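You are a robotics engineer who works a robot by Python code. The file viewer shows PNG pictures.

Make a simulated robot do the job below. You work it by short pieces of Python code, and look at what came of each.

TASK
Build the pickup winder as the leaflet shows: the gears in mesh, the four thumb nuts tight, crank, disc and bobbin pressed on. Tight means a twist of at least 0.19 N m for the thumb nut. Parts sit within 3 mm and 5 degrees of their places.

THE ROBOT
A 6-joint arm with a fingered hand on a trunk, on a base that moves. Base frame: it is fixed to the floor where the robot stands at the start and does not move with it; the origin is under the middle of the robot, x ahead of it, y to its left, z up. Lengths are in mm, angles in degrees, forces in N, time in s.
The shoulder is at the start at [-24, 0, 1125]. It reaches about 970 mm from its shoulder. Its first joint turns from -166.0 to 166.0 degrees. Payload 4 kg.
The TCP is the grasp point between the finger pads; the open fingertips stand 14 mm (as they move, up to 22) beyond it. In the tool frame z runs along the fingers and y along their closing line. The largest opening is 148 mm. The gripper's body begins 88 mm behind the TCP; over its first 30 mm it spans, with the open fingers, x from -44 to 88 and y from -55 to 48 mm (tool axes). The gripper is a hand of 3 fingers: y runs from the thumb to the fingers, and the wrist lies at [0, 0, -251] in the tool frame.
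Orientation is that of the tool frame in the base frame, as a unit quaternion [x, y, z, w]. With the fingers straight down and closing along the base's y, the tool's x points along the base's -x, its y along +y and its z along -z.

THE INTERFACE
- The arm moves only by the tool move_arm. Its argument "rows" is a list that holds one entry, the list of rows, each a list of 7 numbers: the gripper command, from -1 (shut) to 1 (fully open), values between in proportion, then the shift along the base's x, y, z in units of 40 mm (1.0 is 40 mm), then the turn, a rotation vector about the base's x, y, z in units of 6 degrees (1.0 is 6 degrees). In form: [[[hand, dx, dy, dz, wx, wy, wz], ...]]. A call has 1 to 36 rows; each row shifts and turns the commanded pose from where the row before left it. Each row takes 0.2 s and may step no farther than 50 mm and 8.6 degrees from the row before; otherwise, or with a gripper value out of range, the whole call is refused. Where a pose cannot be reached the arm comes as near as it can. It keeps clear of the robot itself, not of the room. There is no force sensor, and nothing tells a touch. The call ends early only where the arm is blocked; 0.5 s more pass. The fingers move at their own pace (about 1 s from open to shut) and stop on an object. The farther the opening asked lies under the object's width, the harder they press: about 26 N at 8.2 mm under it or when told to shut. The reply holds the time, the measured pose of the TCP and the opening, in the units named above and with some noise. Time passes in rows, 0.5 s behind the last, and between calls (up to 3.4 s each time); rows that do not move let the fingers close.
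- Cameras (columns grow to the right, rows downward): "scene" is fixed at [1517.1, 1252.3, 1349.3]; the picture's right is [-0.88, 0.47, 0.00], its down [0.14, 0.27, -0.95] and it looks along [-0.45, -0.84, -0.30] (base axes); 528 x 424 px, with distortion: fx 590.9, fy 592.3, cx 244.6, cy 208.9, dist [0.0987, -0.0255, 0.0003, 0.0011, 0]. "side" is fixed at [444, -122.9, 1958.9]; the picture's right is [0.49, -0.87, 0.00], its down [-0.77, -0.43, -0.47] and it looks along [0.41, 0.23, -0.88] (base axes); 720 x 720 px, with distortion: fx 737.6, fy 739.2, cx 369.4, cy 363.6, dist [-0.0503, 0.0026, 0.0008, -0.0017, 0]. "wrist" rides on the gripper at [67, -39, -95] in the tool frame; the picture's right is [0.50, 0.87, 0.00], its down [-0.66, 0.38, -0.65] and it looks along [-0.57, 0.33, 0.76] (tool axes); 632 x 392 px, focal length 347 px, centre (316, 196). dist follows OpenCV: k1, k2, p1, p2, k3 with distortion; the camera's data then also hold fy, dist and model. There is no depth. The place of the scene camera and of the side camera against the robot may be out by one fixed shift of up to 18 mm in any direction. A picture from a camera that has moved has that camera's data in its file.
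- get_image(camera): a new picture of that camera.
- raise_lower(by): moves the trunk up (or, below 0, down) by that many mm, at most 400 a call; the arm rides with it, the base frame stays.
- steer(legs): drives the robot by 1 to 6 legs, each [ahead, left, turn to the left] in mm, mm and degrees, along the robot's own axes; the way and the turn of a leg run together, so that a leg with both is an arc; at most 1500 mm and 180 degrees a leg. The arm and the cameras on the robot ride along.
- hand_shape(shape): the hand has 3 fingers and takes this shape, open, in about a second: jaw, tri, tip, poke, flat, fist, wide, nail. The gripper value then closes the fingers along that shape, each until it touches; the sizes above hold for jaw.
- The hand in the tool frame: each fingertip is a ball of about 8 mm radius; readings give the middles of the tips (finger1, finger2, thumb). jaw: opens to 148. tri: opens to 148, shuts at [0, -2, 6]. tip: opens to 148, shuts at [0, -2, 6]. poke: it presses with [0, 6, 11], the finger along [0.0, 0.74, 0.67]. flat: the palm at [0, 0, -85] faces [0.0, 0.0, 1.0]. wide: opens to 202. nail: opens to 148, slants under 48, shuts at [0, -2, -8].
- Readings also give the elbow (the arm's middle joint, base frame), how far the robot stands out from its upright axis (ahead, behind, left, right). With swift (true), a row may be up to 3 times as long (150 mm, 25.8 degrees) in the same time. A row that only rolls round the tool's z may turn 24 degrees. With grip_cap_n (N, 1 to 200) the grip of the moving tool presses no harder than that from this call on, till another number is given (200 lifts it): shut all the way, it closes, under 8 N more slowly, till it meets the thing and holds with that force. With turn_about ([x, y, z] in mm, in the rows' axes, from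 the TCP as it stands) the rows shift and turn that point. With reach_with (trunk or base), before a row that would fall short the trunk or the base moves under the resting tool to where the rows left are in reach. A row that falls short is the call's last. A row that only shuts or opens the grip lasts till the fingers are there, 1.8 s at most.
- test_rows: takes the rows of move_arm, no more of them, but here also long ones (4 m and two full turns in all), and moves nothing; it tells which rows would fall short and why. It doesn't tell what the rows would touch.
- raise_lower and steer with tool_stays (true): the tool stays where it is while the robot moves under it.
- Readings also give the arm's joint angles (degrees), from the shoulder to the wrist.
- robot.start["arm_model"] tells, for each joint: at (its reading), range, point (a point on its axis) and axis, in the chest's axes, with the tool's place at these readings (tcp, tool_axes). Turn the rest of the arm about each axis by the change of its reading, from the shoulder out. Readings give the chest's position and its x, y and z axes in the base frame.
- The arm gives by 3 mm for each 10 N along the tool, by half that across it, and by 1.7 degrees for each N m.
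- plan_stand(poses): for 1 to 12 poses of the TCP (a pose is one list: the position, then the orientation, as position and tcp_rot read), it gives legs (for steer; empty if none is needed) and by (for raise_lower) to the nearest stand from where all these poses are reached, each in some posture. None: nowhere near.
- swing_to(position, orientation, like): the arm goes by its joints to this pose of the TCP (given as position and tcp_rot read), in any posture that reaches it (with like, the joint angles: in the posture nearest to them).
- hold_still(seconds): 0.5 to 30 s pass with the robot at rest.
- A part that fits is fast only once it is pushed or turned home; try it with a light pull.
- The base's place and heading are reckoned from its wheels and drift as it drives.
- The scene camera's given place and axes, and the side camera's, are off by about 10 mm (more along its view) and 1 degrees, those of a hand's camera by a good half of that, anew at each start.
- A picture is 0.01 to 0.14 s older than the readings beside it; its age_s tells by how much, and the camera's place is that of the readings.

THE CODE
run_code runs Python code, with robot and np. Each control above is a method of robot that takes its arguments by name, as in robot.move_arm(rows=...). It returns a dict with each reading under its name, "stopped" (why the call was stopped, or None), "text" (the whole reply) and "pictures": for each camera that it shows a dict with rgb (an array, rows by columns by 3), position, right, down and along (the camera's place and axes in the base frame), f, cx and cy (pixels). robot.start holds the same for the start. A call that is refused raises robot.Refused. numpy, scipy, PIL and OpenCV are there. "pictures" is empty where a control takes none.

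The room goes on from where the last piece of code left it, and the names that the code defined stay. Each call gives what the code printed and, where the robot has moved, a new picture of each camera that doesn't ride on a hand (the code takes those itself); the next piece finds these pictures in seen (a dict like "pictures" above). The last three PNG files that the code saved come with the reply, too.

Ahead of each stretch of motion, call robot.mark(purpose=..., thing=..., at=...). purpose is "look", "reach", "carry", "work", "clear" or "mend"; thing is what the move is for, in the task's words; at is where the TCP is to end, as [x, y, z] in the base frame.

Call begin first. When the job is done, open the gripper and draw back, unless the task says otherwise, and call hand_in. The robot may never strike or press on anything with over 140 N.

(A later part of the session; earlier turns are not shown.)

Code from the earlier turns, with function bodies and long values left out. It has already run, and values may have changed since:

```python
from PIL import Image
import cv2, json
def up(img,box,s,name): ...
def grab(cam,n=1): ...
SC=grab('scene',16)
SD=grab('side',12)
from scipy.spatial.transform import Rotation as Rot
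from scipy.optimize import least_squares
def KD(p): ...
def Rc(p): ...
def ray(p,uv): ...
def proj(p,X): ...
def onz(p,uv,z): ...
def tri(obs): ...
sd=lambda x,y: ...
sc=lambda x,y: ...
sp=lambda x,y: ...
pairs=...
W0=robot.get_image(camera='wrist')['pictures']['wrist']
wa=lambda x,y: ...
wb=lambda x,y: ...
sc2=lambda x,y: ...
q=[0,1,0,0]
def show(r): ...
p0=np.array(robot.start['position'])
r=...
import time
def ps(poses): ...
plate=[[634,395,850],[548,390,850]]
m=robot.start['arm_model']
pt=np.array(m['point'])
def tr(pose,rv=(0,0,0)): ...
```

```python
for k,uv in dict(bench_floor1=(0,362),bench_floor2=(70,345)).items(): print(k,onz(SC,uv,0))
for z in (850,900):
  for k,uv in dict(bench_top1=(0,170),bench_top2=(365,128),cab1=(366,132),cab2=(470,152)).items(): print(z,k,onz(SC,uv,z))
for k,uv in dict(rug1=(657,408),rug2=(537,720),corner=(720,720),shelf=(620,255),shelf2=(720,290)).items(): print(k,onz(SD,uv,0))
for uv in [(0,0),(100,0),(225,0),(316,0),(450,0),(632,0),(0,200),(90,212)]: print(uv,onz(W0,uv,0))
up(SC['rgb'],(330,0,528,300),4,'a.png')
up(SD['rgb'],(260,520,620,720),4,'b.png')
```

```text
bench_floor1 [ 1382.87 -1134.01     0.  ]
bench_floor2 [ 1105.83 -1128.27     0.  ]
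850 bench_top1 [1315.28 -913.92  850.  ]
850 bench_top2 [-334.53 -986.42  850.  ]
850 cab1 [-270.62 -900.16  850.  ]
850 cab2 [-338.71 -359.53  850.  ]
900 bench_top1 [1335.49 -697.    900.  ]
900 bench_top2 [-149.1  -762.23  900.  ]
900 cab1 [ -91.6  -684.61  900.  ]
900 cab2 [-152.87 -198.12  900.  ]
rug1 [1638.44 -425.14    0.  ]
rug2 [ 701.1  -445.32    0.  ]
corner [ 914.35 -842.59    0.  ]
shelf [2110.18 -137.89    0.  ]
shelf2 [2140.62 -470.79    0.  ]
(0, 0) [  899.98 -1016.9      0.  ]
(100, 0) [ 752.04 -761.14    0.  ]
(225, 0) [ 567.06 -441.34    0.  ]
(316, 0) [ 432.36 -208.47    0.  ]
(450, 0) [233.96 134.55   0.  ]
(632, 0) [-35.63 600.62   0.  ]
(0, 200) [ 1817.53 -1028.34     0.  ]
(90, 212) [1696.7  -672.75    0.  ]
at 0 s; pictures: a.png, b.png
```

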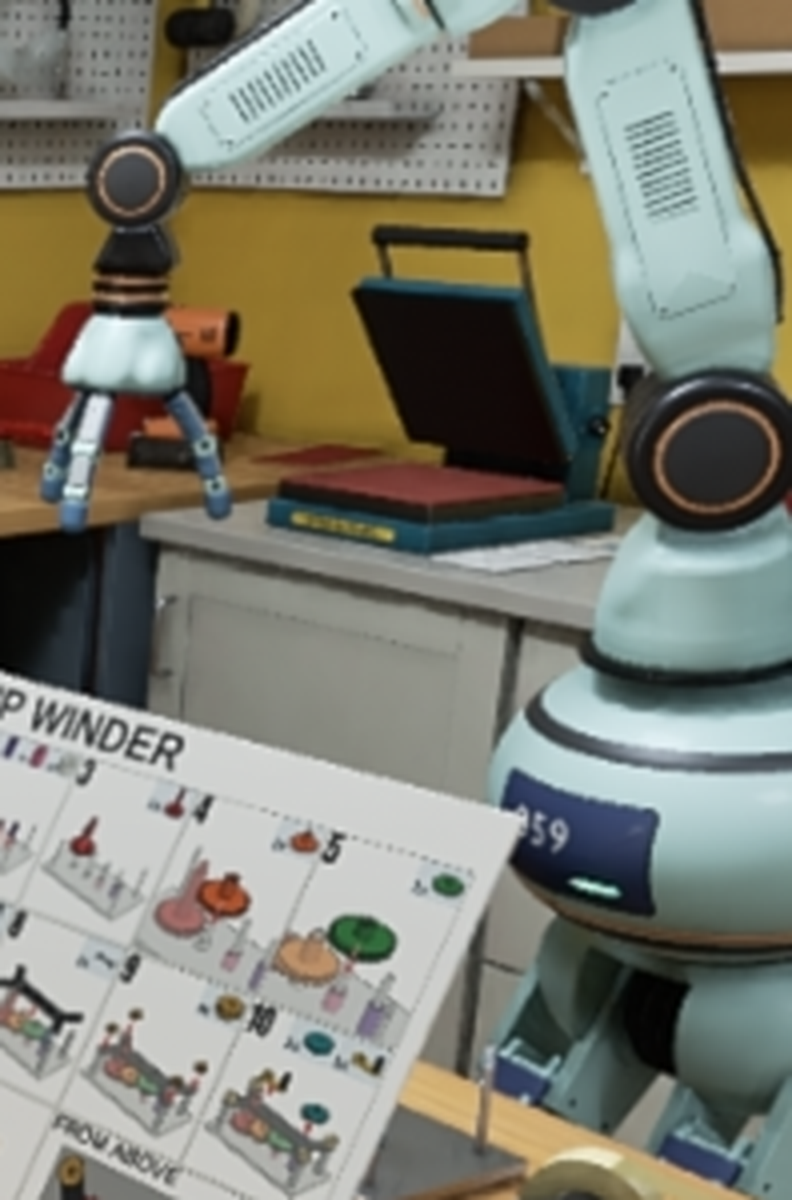

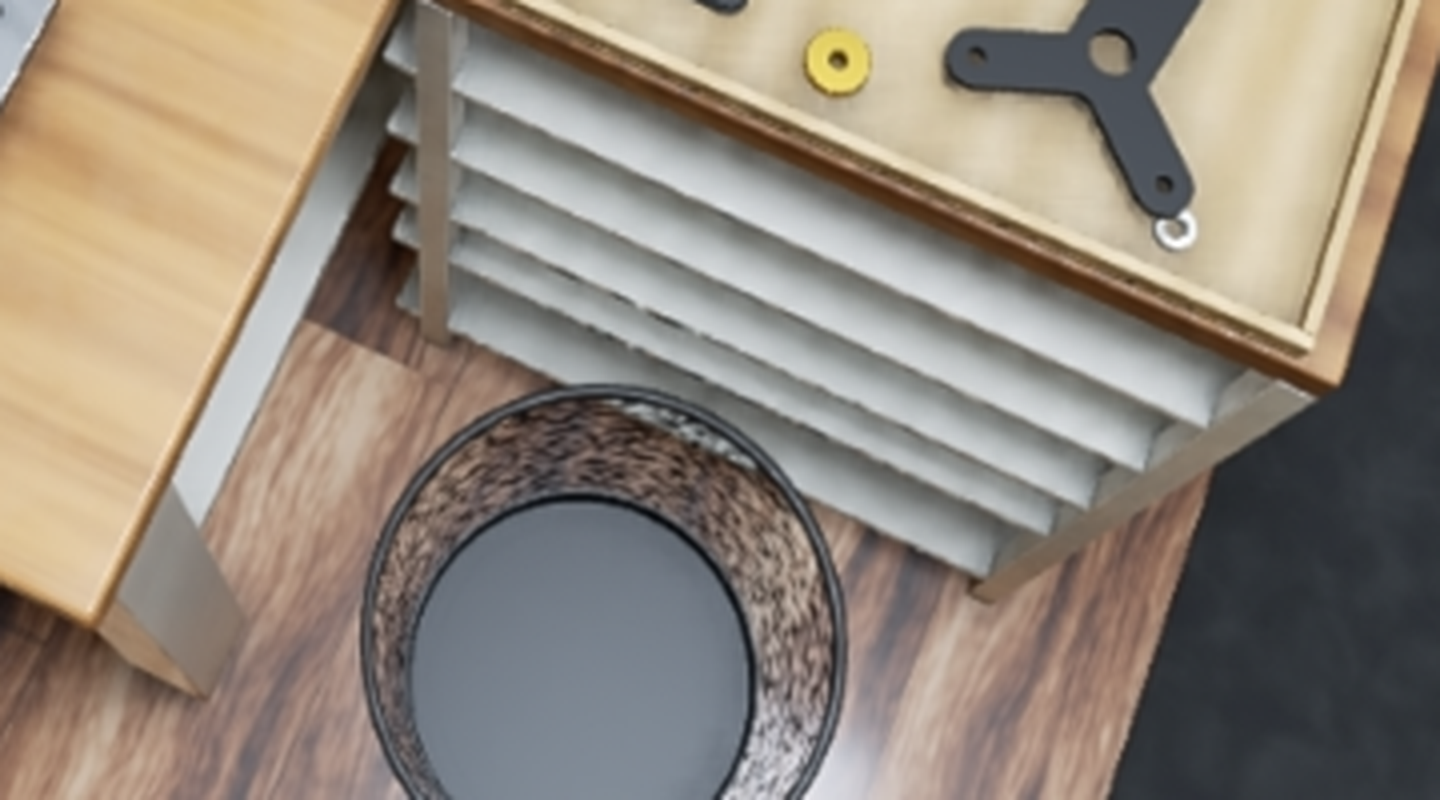

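```python
def adj(p,x):
    p=dict(p); R=Rot.from_rotvec(np.radians(x[3:6])).as_matrix()
    p['position']=np.array(p['position'])+x[:3]
    for k in('right','down','along'): p[k]=R@np.array(p[k])
    return p
s3=lambda x,y:(330+x/4-.5,y/4-.5)
d3=lambda x,y:(260+x/4-.5,520+y/4-.5)
pts={}
for k,(a,b) in pairs.items(): pts[k]={'SD':sd(*a),'SC':sc(*b)}
pts['green']['W']=wb(923,520);pts['orange']['W']=wb(822,660);pts['nut y']['W']=wb(886,322);pts['bridge hole2']['W']=wb(537,330);pts['bridge hole']['W']=wb(382,461);pts['tray near R']['W']=wb(232,108);pts['tray far R']['W']=wb(85,625);pts['wash1']['W']=wb(131,572);pts['nut3']['W']=wb(467,600)
pts['wash2']={'SD':sd(696,1028),'W':wb(434,186)}
pts['cnr']={'SD':sp(890,880),'W':wa(428,147)};pts['cfr']={'SD':sp(1106,473),'W':wa(100,390)}
pts['snr']={'SD':sp(812,735),'W':wa(547,478)};pts['sfr']={'SD':sp(983,428),'W':wa(273,657)};pts['a4']={'SD':sp(786,530),'W':wa(513,563)}
pts['cnl']={'SD':sp(132,497),'SC':sc2(490,403)};pts['cfl']={'SD':sp(372,130),'SC':sc2(192,492)};pts['snl']={'SD':sp(151,403),'SC':sc2(421,175)}
pts['bin']={'SD':d3(582,660),'W':(311,68.5)}
pts['tabc']={'SD':d3(93,620),'W':(443,234)}
pts['cartc']={'SD':d3(1338,385),'W':wb(195,22)}
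pts['cartleg']={'SD':d3(985,600),'W':(238,87)}
pts['leaftopR']={'SD':(66,326),'SC':(240+1103/5-.5,150+266/5-.5)}
pts['leaftopL']={'SD':(332,423),'SC':(240+322/5-.5,150+54/5-.5)}
known=[((229.8,-245,1054.4),s3(219,505)),((370.6,-244.4,1054.5),s3(72,516)),((300.4,-368.8,1054.1),s3(51,490))]
names=list(pts); C0={'SD':SD,'SC':SC,'W':W0}
X0=np.array([tri([(C0[c],uv) for c,uv in pts[n].items()])[0] for n in names])
def res(x):
    C={'SD':adj(SD,x[:6]),'SC':adj(SC,x[6:12]),'W':adj(W0,x[12:18])}; X=x[21:].reshape(-1,3); r=[]
    for n,Xi in zip(names,X):
        for c,uv in pts[n].items(): r+=list((proj(C[c],Xi)-uv)/0.6)
    for Xi,uv in known: r+=list((proj(C['SC'],Xi)-uv)/0.6)
    sh=x[18:21]
    r+=list((x[:3]-sh)/8)+list((x[6:9]-sh)/8)+list(sh/8)+list(x[3:6]/.7)+list(x[9:12]/.7)+list(x[12:15]/4)+list(x[15:18]/.4)
    g=lambda n:X[names.index(n)]
    r+=[(g('bin')[2]-4)/4,g('cartleg')[2]/6]
    r+=[(g(a)[2]-g('cnr')[2])/.3 for a in('cfr','cnl','cfl')]+[(g(a)[2]-g('tray near R')[2])/.3 for a in('tray far R','traycorner far L')]+[(g('tabc')[2]-g('cartc')[2])/3,(g('snr')[2]-g('snl')[2])/.3,(g('snr')[2]-g('sfr')[2])/.3]
    return np.array(r)
s=least_squares(res,np.r_[np.zeros(21),X0.ravel()],loss='soft_l1')
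x=s.x; print(x[:6],x[6:12],x[12:18],x[18:21],np.sqrt(np.mean(s.fun**2)))
for n,Xi in zip(names,x[21:].reshape(-1,3)): print(n,Xi)
xSD,xSC=x[:6].copy(),x[6:12].copy()
SDc,SCc=adj(SD,xSD),adj(SC,xSC)
for k,uv in dict(bench_floor1=(0,362),bench_floor2=(70,345)).items(): print(k,onz(SCc,uv,0))
for z in (780,800,820):
  for k,uv in dict(bench_top1=(0,170),bench_top2=(365,128),cab1=(366,132),cab2=(470,152)).items(): print(z,k,onz(SCc,uv,z))
up(SC['rgb'],(0,100,300,424),4,'a.png')
```

```text
[ 4.5  -1.56  1.39  0.38 -0.    0.16] [-0.32 -2.53  6.32  0.    1.26  0.69] [-1.87  1.55 -5.58 -0.12  0.15 -0.17] [ 1.34 -1.36  2.48] 0.8873149821715223
traycorner far L [1118.69   54.94  814.27]
tray far R [1146.26 -274.74  814.16]
tray near R [ 780.77 -306.39  814.22]
red top [1084.07 -213.32  874.09]
purple top [1106.89    7.1   828.86]
post a [1077.23   14.14  850.35]
post b [1081.6   -39.04  849.54]
post c [1022.88    9.72  851.01]
post d [1027.68  -44.16  850.57]
pink [1031.71   36.49  818.55]
blue [972.67  16.03 844.01]
orange [970.22 -44.52 841.57]
green [874.95 -50.71 831.91]
wash1 [1109.26 -266.71  807.23]
teal pin [1077.73  -88.91  825.46]
crank knob [898.13  14.85 832.84]
crank ring [858.18  12.05 814.57]
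nut y [ 792.11 -103.58  815.07]
nut3 [1061.07 -153.38  812.14]
bridge hole [ 971.22 -211.75  809.43]
bridge hole2 [ 846.86 -196.43  817.27]
stamp [1020.79  156.62  867.47]
wash2 [ 797.83 -246.1   809.84]
cnr [548.45 171.07 809.18]
cfr [664.41 180.8  809.16]
snr [562.62 190.17 873.1 ]
sfr [647.74 196.98 873.17]
a4 [602.72 227.79 864.79]
cnl [531.58 403.08 809.19]
cfl [646.55 410.67 809.15]
snl [548.69 385.18 873.06]
bin [ 621.54 -116.13    0.74]
tabc [476.2   46.92 777.36]
cartc [ 777.99 -325.08  793.45]
cartleg [ 773.55 -315.8    12.03]
leaftopR [ 706.74  526.33 1062.41]
leaftopL [ 764.84  116.06 1060.58]
bench_floor1 [ 1380.82 -1154.42     0.  ]
bench_floor2 [ 1100.03 -1162.92     0.  ]
780 bench_top1 [ 1299.85 -1271.43   780.  ]
780 bench_top2 [ -785.02 -1586.31   780.  ]
780 cab1 [ -699.48 -1468.93   780.  ]
780 cab2 [-800.75 -800.95  780.  ]
800 bench_top1 [ 1307.39 -1183.83   800.  ]
800 bench_top2 [ -705.05 -1487.77   800.  ]
800 cab1 [ -622.48 -1374.47   800.  ]
800 cab2 [-720.23 -729.7   800.  ]
820 bench_top1 [ 1314.92 -1096.23   820.  ]
820 bench_top2 [ -625.07 -1389.23   820.  ]
820 cab1 [ -545.48 -1280.01   820.  ]
820 cab2 [-639.7  -658.45  820.  ]
at 0 s; pictures: a.png
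```

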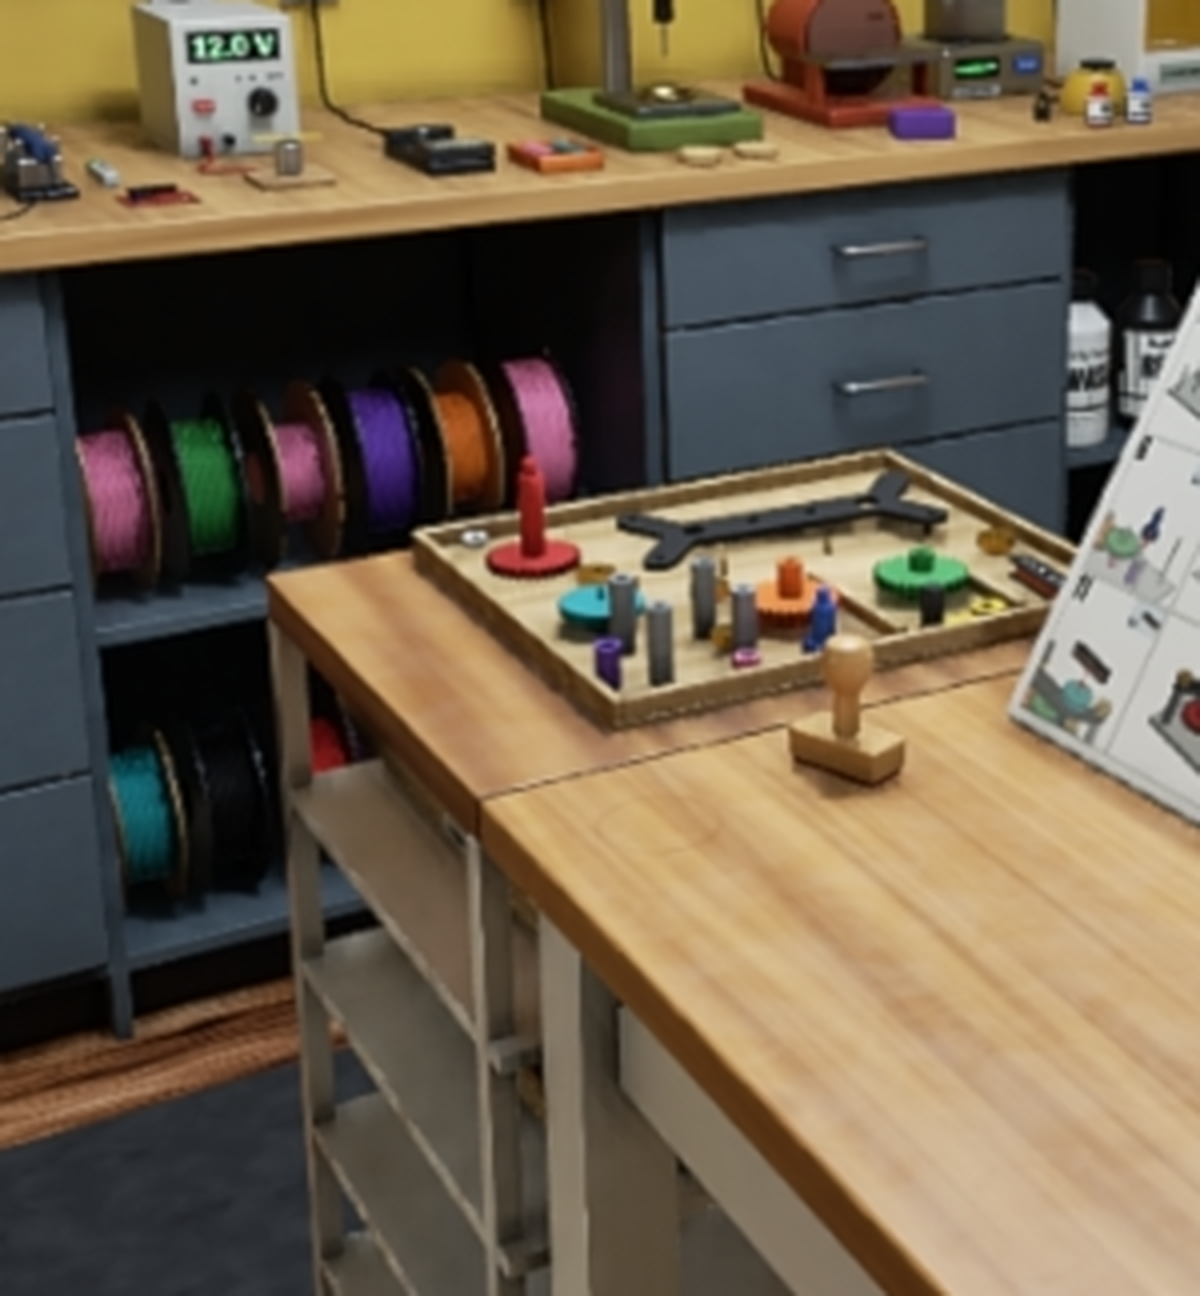

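```python
print(onz(SCc,(31,358.7),0))
Wc=adj(W0,x[12:18])
im=cv2.resize(W0['rgb'],None,fx=2.5,fy=2.5,interpolation=cv2.INTER_CUBIC)
for z,col in((50,(255,0,0)),(250,(0,255,0))):
  for F in(200,278,350):
    poly=[(F,y,z) for y in np.linspace(-352,352,30)]+[(xx,352,z) for xx in np.linspace(F,-278,30)]
    uv=(proj(Wc,poly)+.5)*2.5
    cv2.polylines(im,[uv.astype(np.int32)],False,col,1)
Image.fromarray(im).save('a.png')
```

```text
[ 1265.79 -1123.36     0.  ]
at 0 s; pictures: a.png
```

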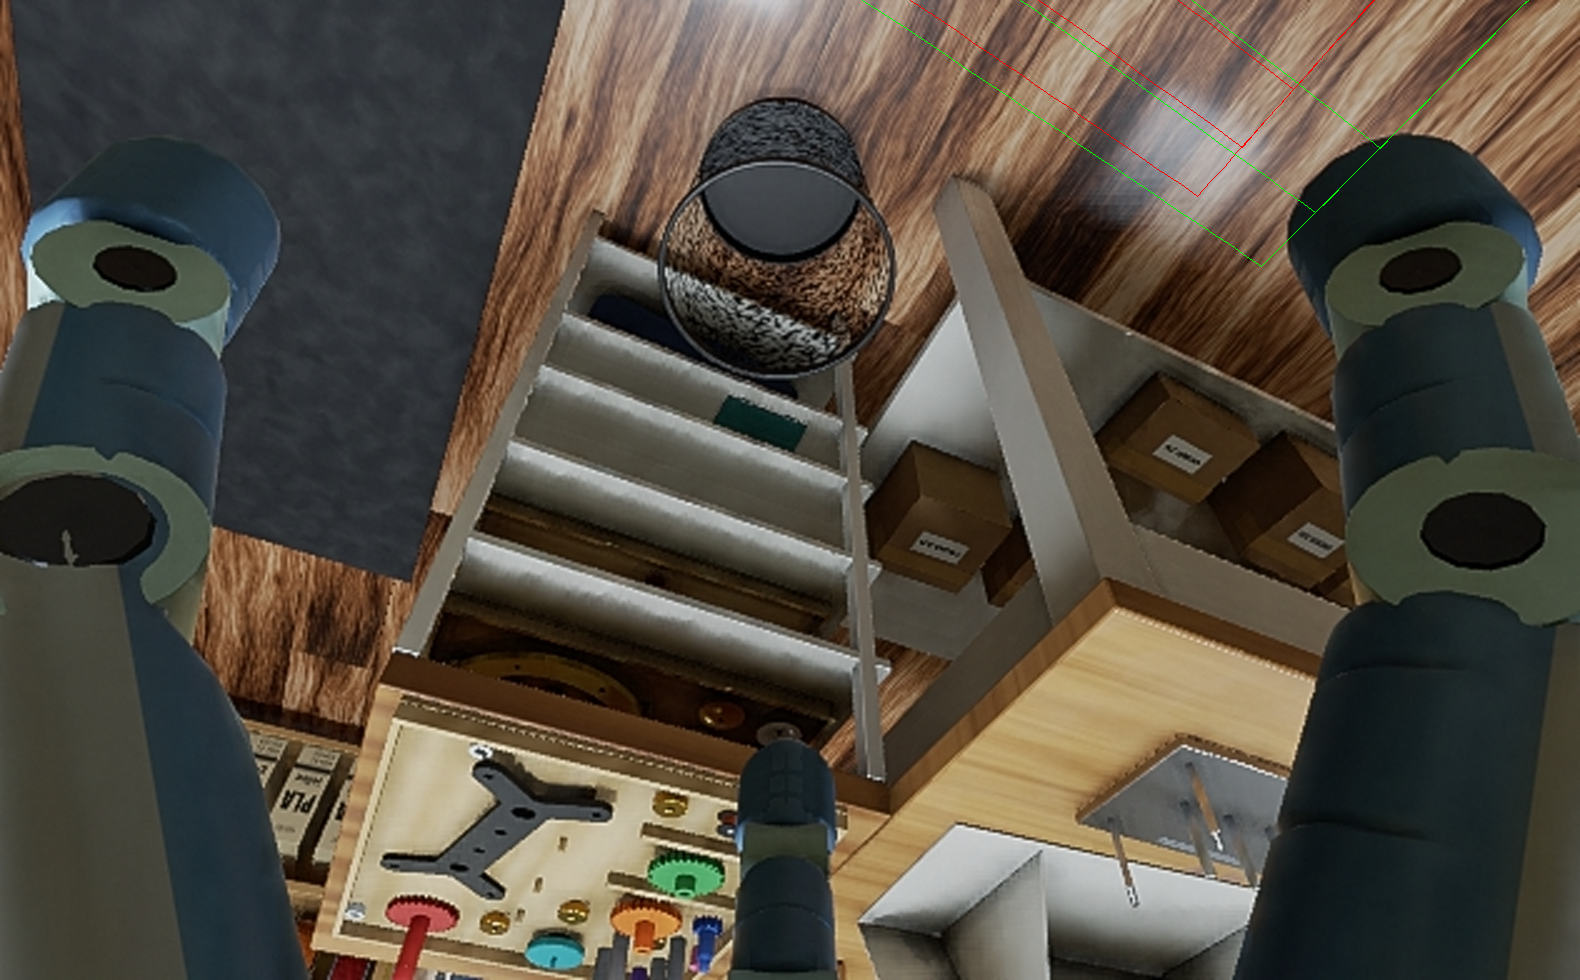

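```python
R0=Rot.from_quat([0,1,0,0])
LOG=[]; S={'r':robot.start,'grip':1.0}
def upd(r,quiet=False):
    S['r']=r; LOG.append({k:v for k,v in r.items() if k not in('pictures',)})
    if not quiet: print('t',r['time_s'],'pos',r['position'],'yaw/tilt',ytilt(r['tcp_rot']),'w',r['width'],'j',r['joint angles'],'base',r['robot x, y, heading'],'STOP' if r['stopped'] else '',r['stopped'] or '')
    return r
def ytilt(qq):
    Rr=Rot.from_quat(qq)*R0.inv(); m=Rr.as_matrix(); z=m[:,2]
    return np.round([np.degrees(np.arctan2(m[1,0]-m[0,1],m[0,0]+m[1,1])),np.degrees(-z[1]),np.degrees(z[0])],2)
def Ryaw(psi): return Rot.from_euler('z',psi,degrees=True)*R0
def twist(dst):
    x0,y0,h0=S['r']['robot x, y, heading']; th=np.radians(dst[2]-h0); c,s_=np.cos(np.radians(h0)),np.sin(np.radians(h0))
    d=np.array([[c,s_],[-s_,c]])@(np.array(dst[:2])-[x0,y0])
    if abs(th)<1e-4: return [float(d[0]),float(d[1]),0.]
    V=np.array([[np.sin(th),-(1-np.cos(th))],[1-np.cos(th),np.sin(th)]])/th
    a=np.linalg.solve(V,d); return [float(a[0]),float(a[1]),float(np.degrees(th))]
def g4w(w): return float(np.clip(w/74.-1,-1,1))
def synccmd():
    S['cp']=np.array(S['r']['position'],float); S['cR']=Rot.from_quat(S['r']['tcp_rot'])
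def mkrows(way,R1=None,grip=None,v=40,wmax=8,ease=True,g0=0.):
    # smooth path through waypoints from the commanded pose
    Pw=np.array([S['cp']]+[np.array(w,float) for w in way])
    if len(Pw)>2:
        for it in range(3):
            Q=[Pw[0]]
            for i in range(len(Pw)-1):
                a,b=Pw[i],Pw[i+1]
                if i>0: Q.append(.75*a+.25*b)
                if i<len(Pw)-2: Q.append(.25*a+.75*b)
            Pw=np.array(Q+[Pw[-1]])
    L=np.r_[0,np.cumsum(np.linalg.norm(np.diff(Pw,axis=0),axis=1))]
    rv=np.zeros(3) if R1 is None else (R1*S['cR'].inv()).as_rotvec(degrees=True)
    k=1.35 if ease else 1.
    n=max(1,int(np.ceil(k*max(L[-1]/v,np.linalg.norm(rv)/wmax))))
    t=np.linspace(0,1,n+1); u=(0.7*(3*t*t-2*t**3)+.3*t) if ease else t
    pp=np.array([np.interp(u*L[-1],L+np.arange(len(L))*1e-9,Pw[:,i]) for i in range(3)]).T
    rows=[]
    for i in range(n):
        g=S['grip'] if (grip is None or (i+1)/n<=g0) else grip
        rows.append([float(g),*((pp[i+1]-pp[i])/40).tolist(),*(rv*(u[i+1]-u[i])/6).tolist()])
    return rows
def run(rows,quiet=False,**kw):
    r=None
    for i in range(0,len(rows),36):
        ch=rows[i:i+36]; r=robot.move_arm(rows=[ch],**kw)
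        for w in ch:
            S['cp']=S['cp']+np.array(w[1:4])*40; S['cR']=Rot.from_rotvec(np.array(w[4:7])*6,degrees=True)*S['cR']
        S['grip']=ch[-1][0]; upd(r,quiet)
        if r['stopped']: print(r['text']); synccmd(); break
    return r
def go(way,psi=None,w=None,v=40,R1=None,g0=0.,ease=True,**kw):
    if np.ndim(way)==1: way=[way]
    if psi is not None: R1=Ryaw(psi)
    return run(mkrows(way,R1,None if w is None else g4w(w),v,g0=g0,ease=ease),**kw)
WP=[]
def wpic(name=None,s=2,n=1):
    p=grab('wrist',n); p['r']={k:v for k,v in S['r'].items() if k not in('pictures','text')}; p['stand']=S.get('stand',0); p['id']=len(WP); WP.append(p)
    if name: Image.fromarray(p['rgb']).resize((int(632*s),int(392*s)),Image.LANCZOS).save(name)
    print('pic',p['id']); return p
W0['r']={k:v for k,v in robot.start.items() if k not in('pictures','text')}; W0['stand']=0; W0['id']=0; WP.append(W0)
robot.mark(purpose='reach',thing='white spacer',at=[798,-246,810])
leg=twist((210,-85,14)); print(leg)
r=upd(robot.steer(legs=[leg])); S['stand']=1; print(r['text'])
p=wpic('a.png')
```

```text
[200.42999233745604, -111.38877561393144, 14.1]
t 2.1 pos [570.4, -289.2, 1061.3] yaw/tilt [13.89 -0.    0.  ] w 147.9 j [43.9, 8.4, 0.0, 111.1, 6.4, 55.1, -137.4] base [209.5, -82.6, 14.1]  
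time_s: 2.1
position: [570.4, -289.2, 1061.3]
tcp_rot: [-0.121, 0.993, 0.0, 0.0]
width: 147.9
shape: jaw
fingertips: [[70.8, 41.1, 5.9], [-70.0, 41.7, 5.8], [0.2, -82.7, 6.2]]
joint angles: [43.9, 8.4, 0.0, 111.1, 6.4, 55.1, -137.4]
elbow: [310.0, -124.1, 1478.9]
trunk travel left (down, up): [-275.0, 42.0]
robot x, y, heading: [209.5, -82.6, 14.1]
stands out: [383.0, 278.0, 352.0, 377.0]
chest position: [157.6, -96.1, 1128.9]
chest axes: [[0.9623, 0.2375, -0.1327], [-0.2396, 0.9709, 0.0002], [0.1289, 0.0316, 0.9912]]
pic 1
at 2 s; pictures: scene, side, a.png
```

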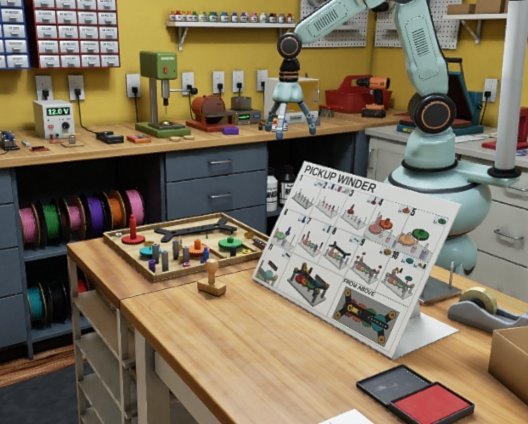

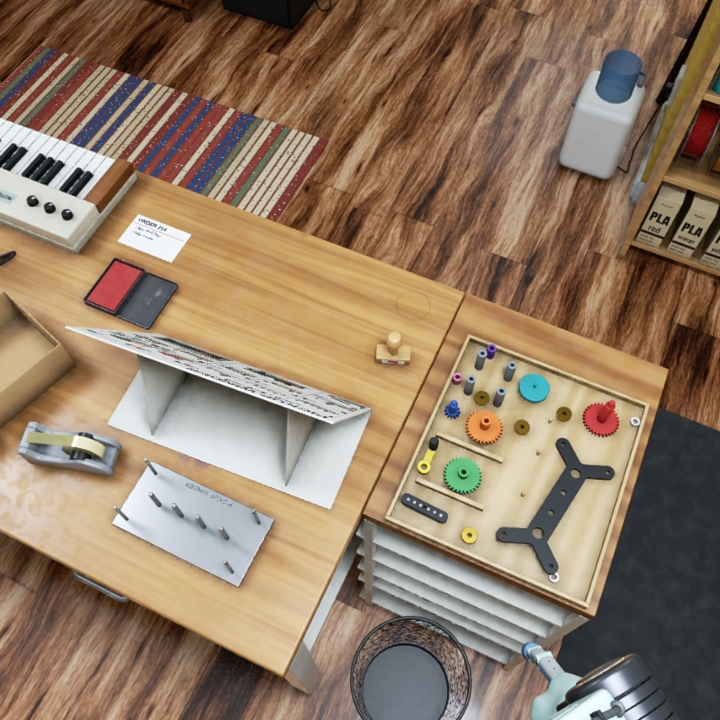

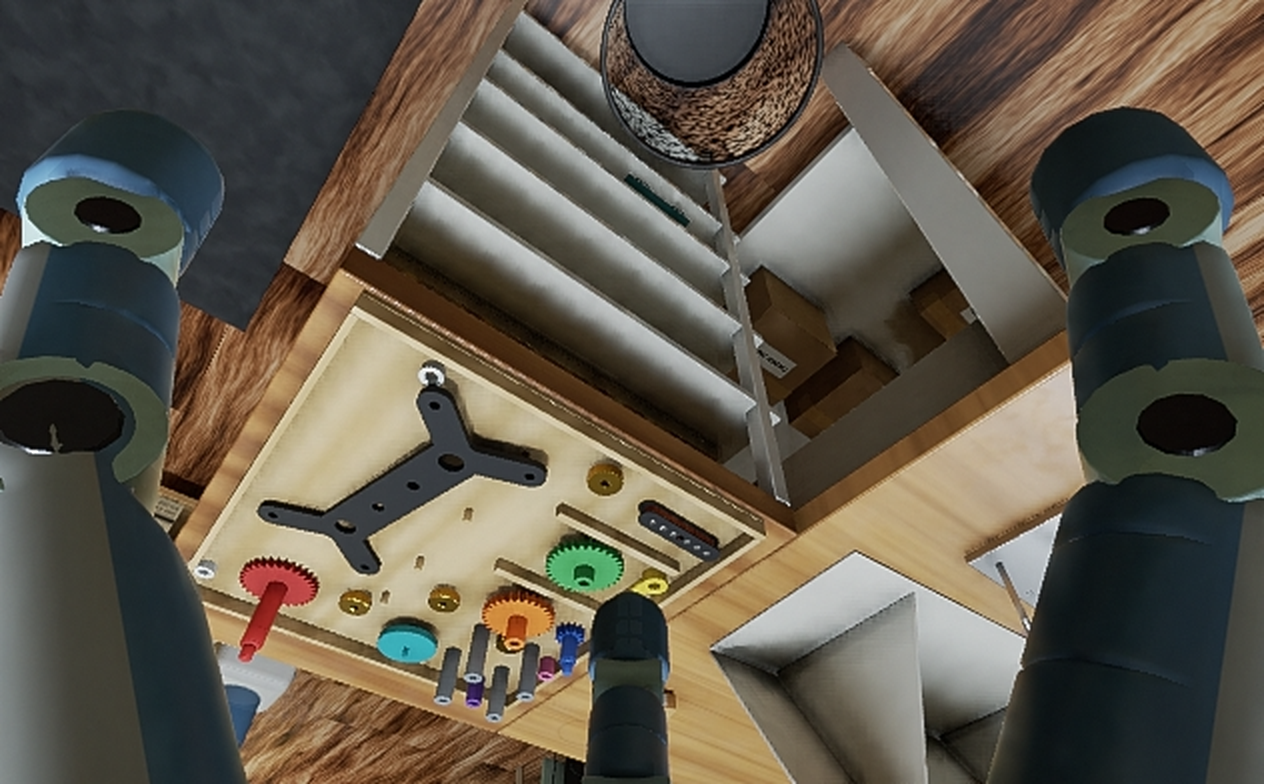

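```python
synccmd(); S['cR']=Ryaw(14.0)
robot.mark(purpose='reach',thing='white spacer',at=[770,-255,930])
r=go([770,-255,930],psi=0)
p=wpic('a.png',n=3)
print({a:b for a,b in p.items() if a not in('rgb','f32','r')})
Image.fromarray(p['rgb'][::-1,::-1]).crop((150,0,560,392)).resize((410*3,392*3),Image.LANCZOS).save('b.png')
```

```text
t 4.5 pos [765.4, -255.5, 930.0] yaw/tilt [-0.23 -0.11  0.11] w 147.9 j [30.4, 40.7, 0.0, 78.2, 4.6, 54.6, -108.7] base [209.9, -82.7, 14.1]  
pic 2
{'position': array([ 697.6, -294.7, 1024.7]), 'right': array([-0.5 ,  0.87, -0.  ]), 'down': array([0.66, 0.38, 0.65]), 'along': array([ 0.57,  0.32, -0.76]), 'f': 346.7, 'cx': 316.0, 'cy': 196.0, 'age_s': 0.036, 'stand': 1, 'id': 2}
at 4 s; pictures: scene, side, a.png, b.png
```

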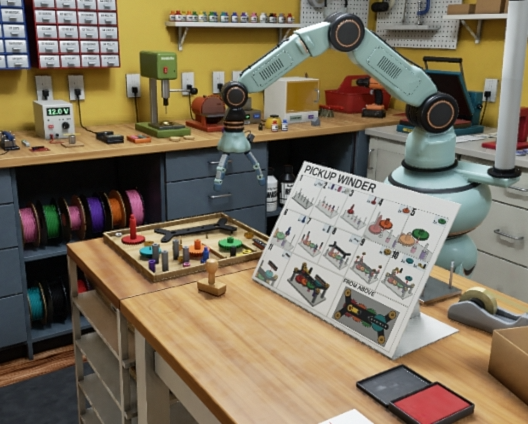

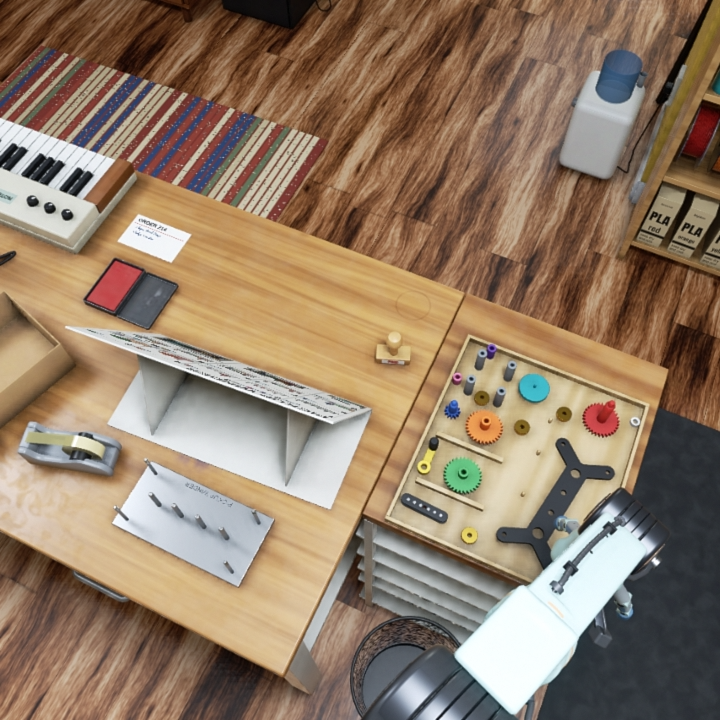

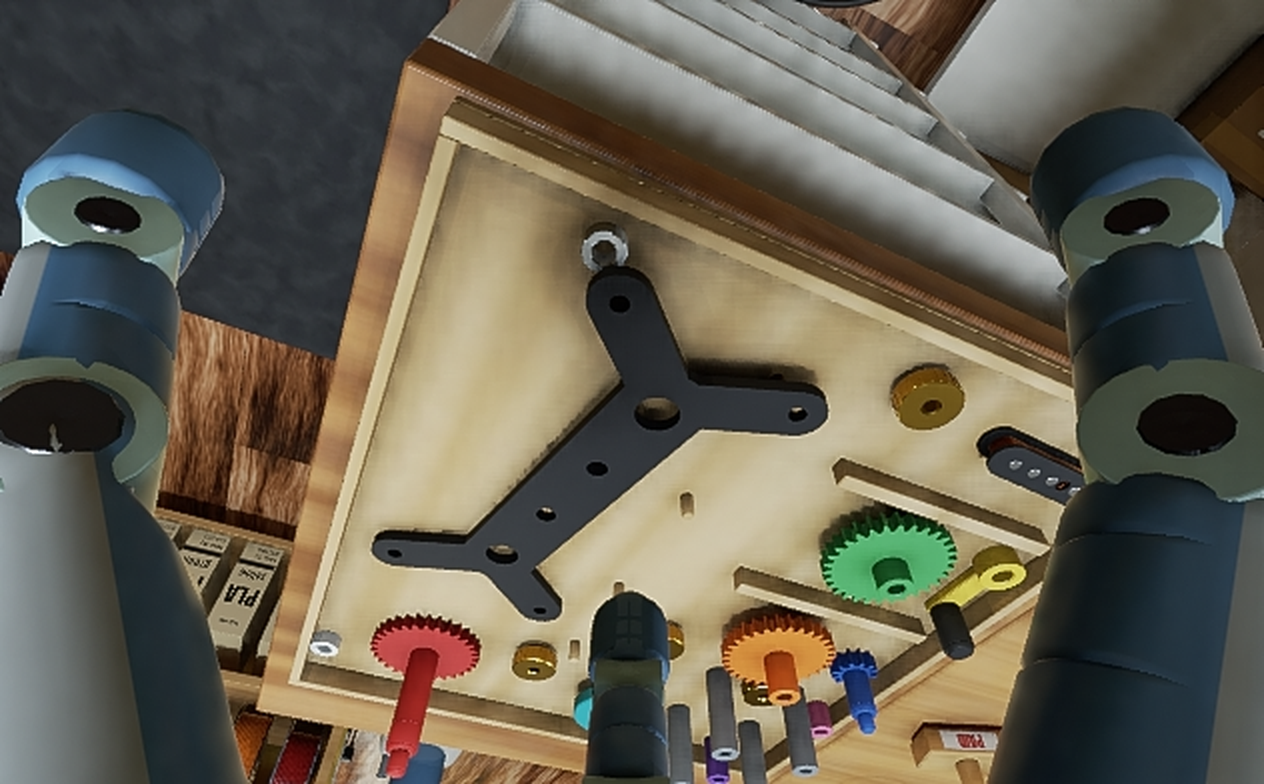

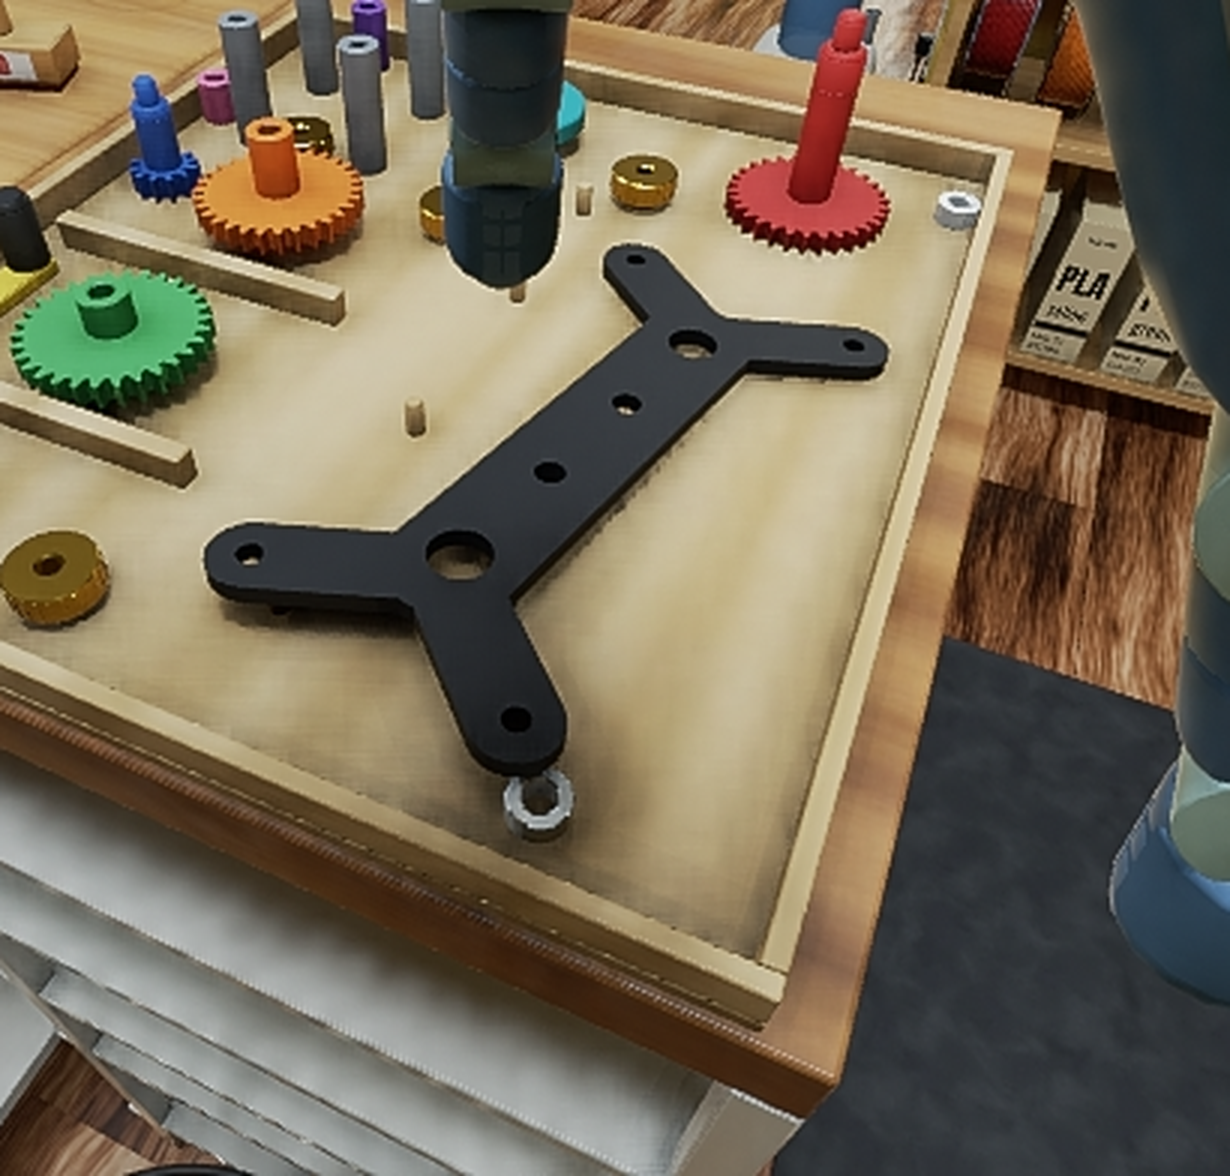

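```python
print(S['r']['text'])
def crop(p,c,half,s,name=None,gam=1.0,ret=False):
    hx,hy=(half,half) if np.isscalar(half) else half
    x0,y0=int(round(c[0]-hx)),int(round(c[1]-hy))
    M=np.array([[s,0,(-x0+.5)*s-.5],[0,s,(-y0+.5)*s-.5]])
    im=cv2.warpAffine(p.get('f32',p['rgb']).astype(np.float32),M,(int(2*hx*s),int(2*hy*s)),flags=cv2.INTER_CUBIC)
    im=(255*(np.clip(im,0,255)/255)**gam).astype(np.uint8)
    if name: Image.fromarray(im).save(name)
    return (im,M) if ret else (x0,y0)
print(crop(WP[2],(305,135),(45,40),12,'a.png',.7))
print(crop(WP[1],(217,192),(30,25),16,'b.png',.7))
print(crop(SD,(552,572),(25,22),20,'c.png',.8))
```

```text
time_s: 4.5
position: [765.4, -255.5, 930.0]
tcp_rot: [0.002, 1.0, -0.001, -0.001]
width: 147.9
shape: jaw
fingertips: [[70.8, 41.1, 5.9], [-70.0, 41.7, 5.8], [0.2, -82.7, 6.2]]
joint angles: [30.4, 40.7, 0.0, 78.2, 4.6, 54.6, -108.7]
elbow: [478.9, -159.8, 1350.1]
joints allow a turn about the tool's z of: [280.0, -60.0]
trunk travel left (down, up): [-275.0, 42.0]
robot x, y, heading: [209.9, -82.7, 14.1]
stands out: [589.0, 278.0, 352.0, 391.0]
chest position: [157.3, -96.2, 1128.8]
chest axes: [[0.9623, 0.2376, -0.1322], [-0.2397, 0.9708, 0.0], [0.1283, 0.0317, 0.9912]]
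(260, 95)
(187, 167)
(527, 550)
at 4 s; pictures: a.png, b.png, c.png
```

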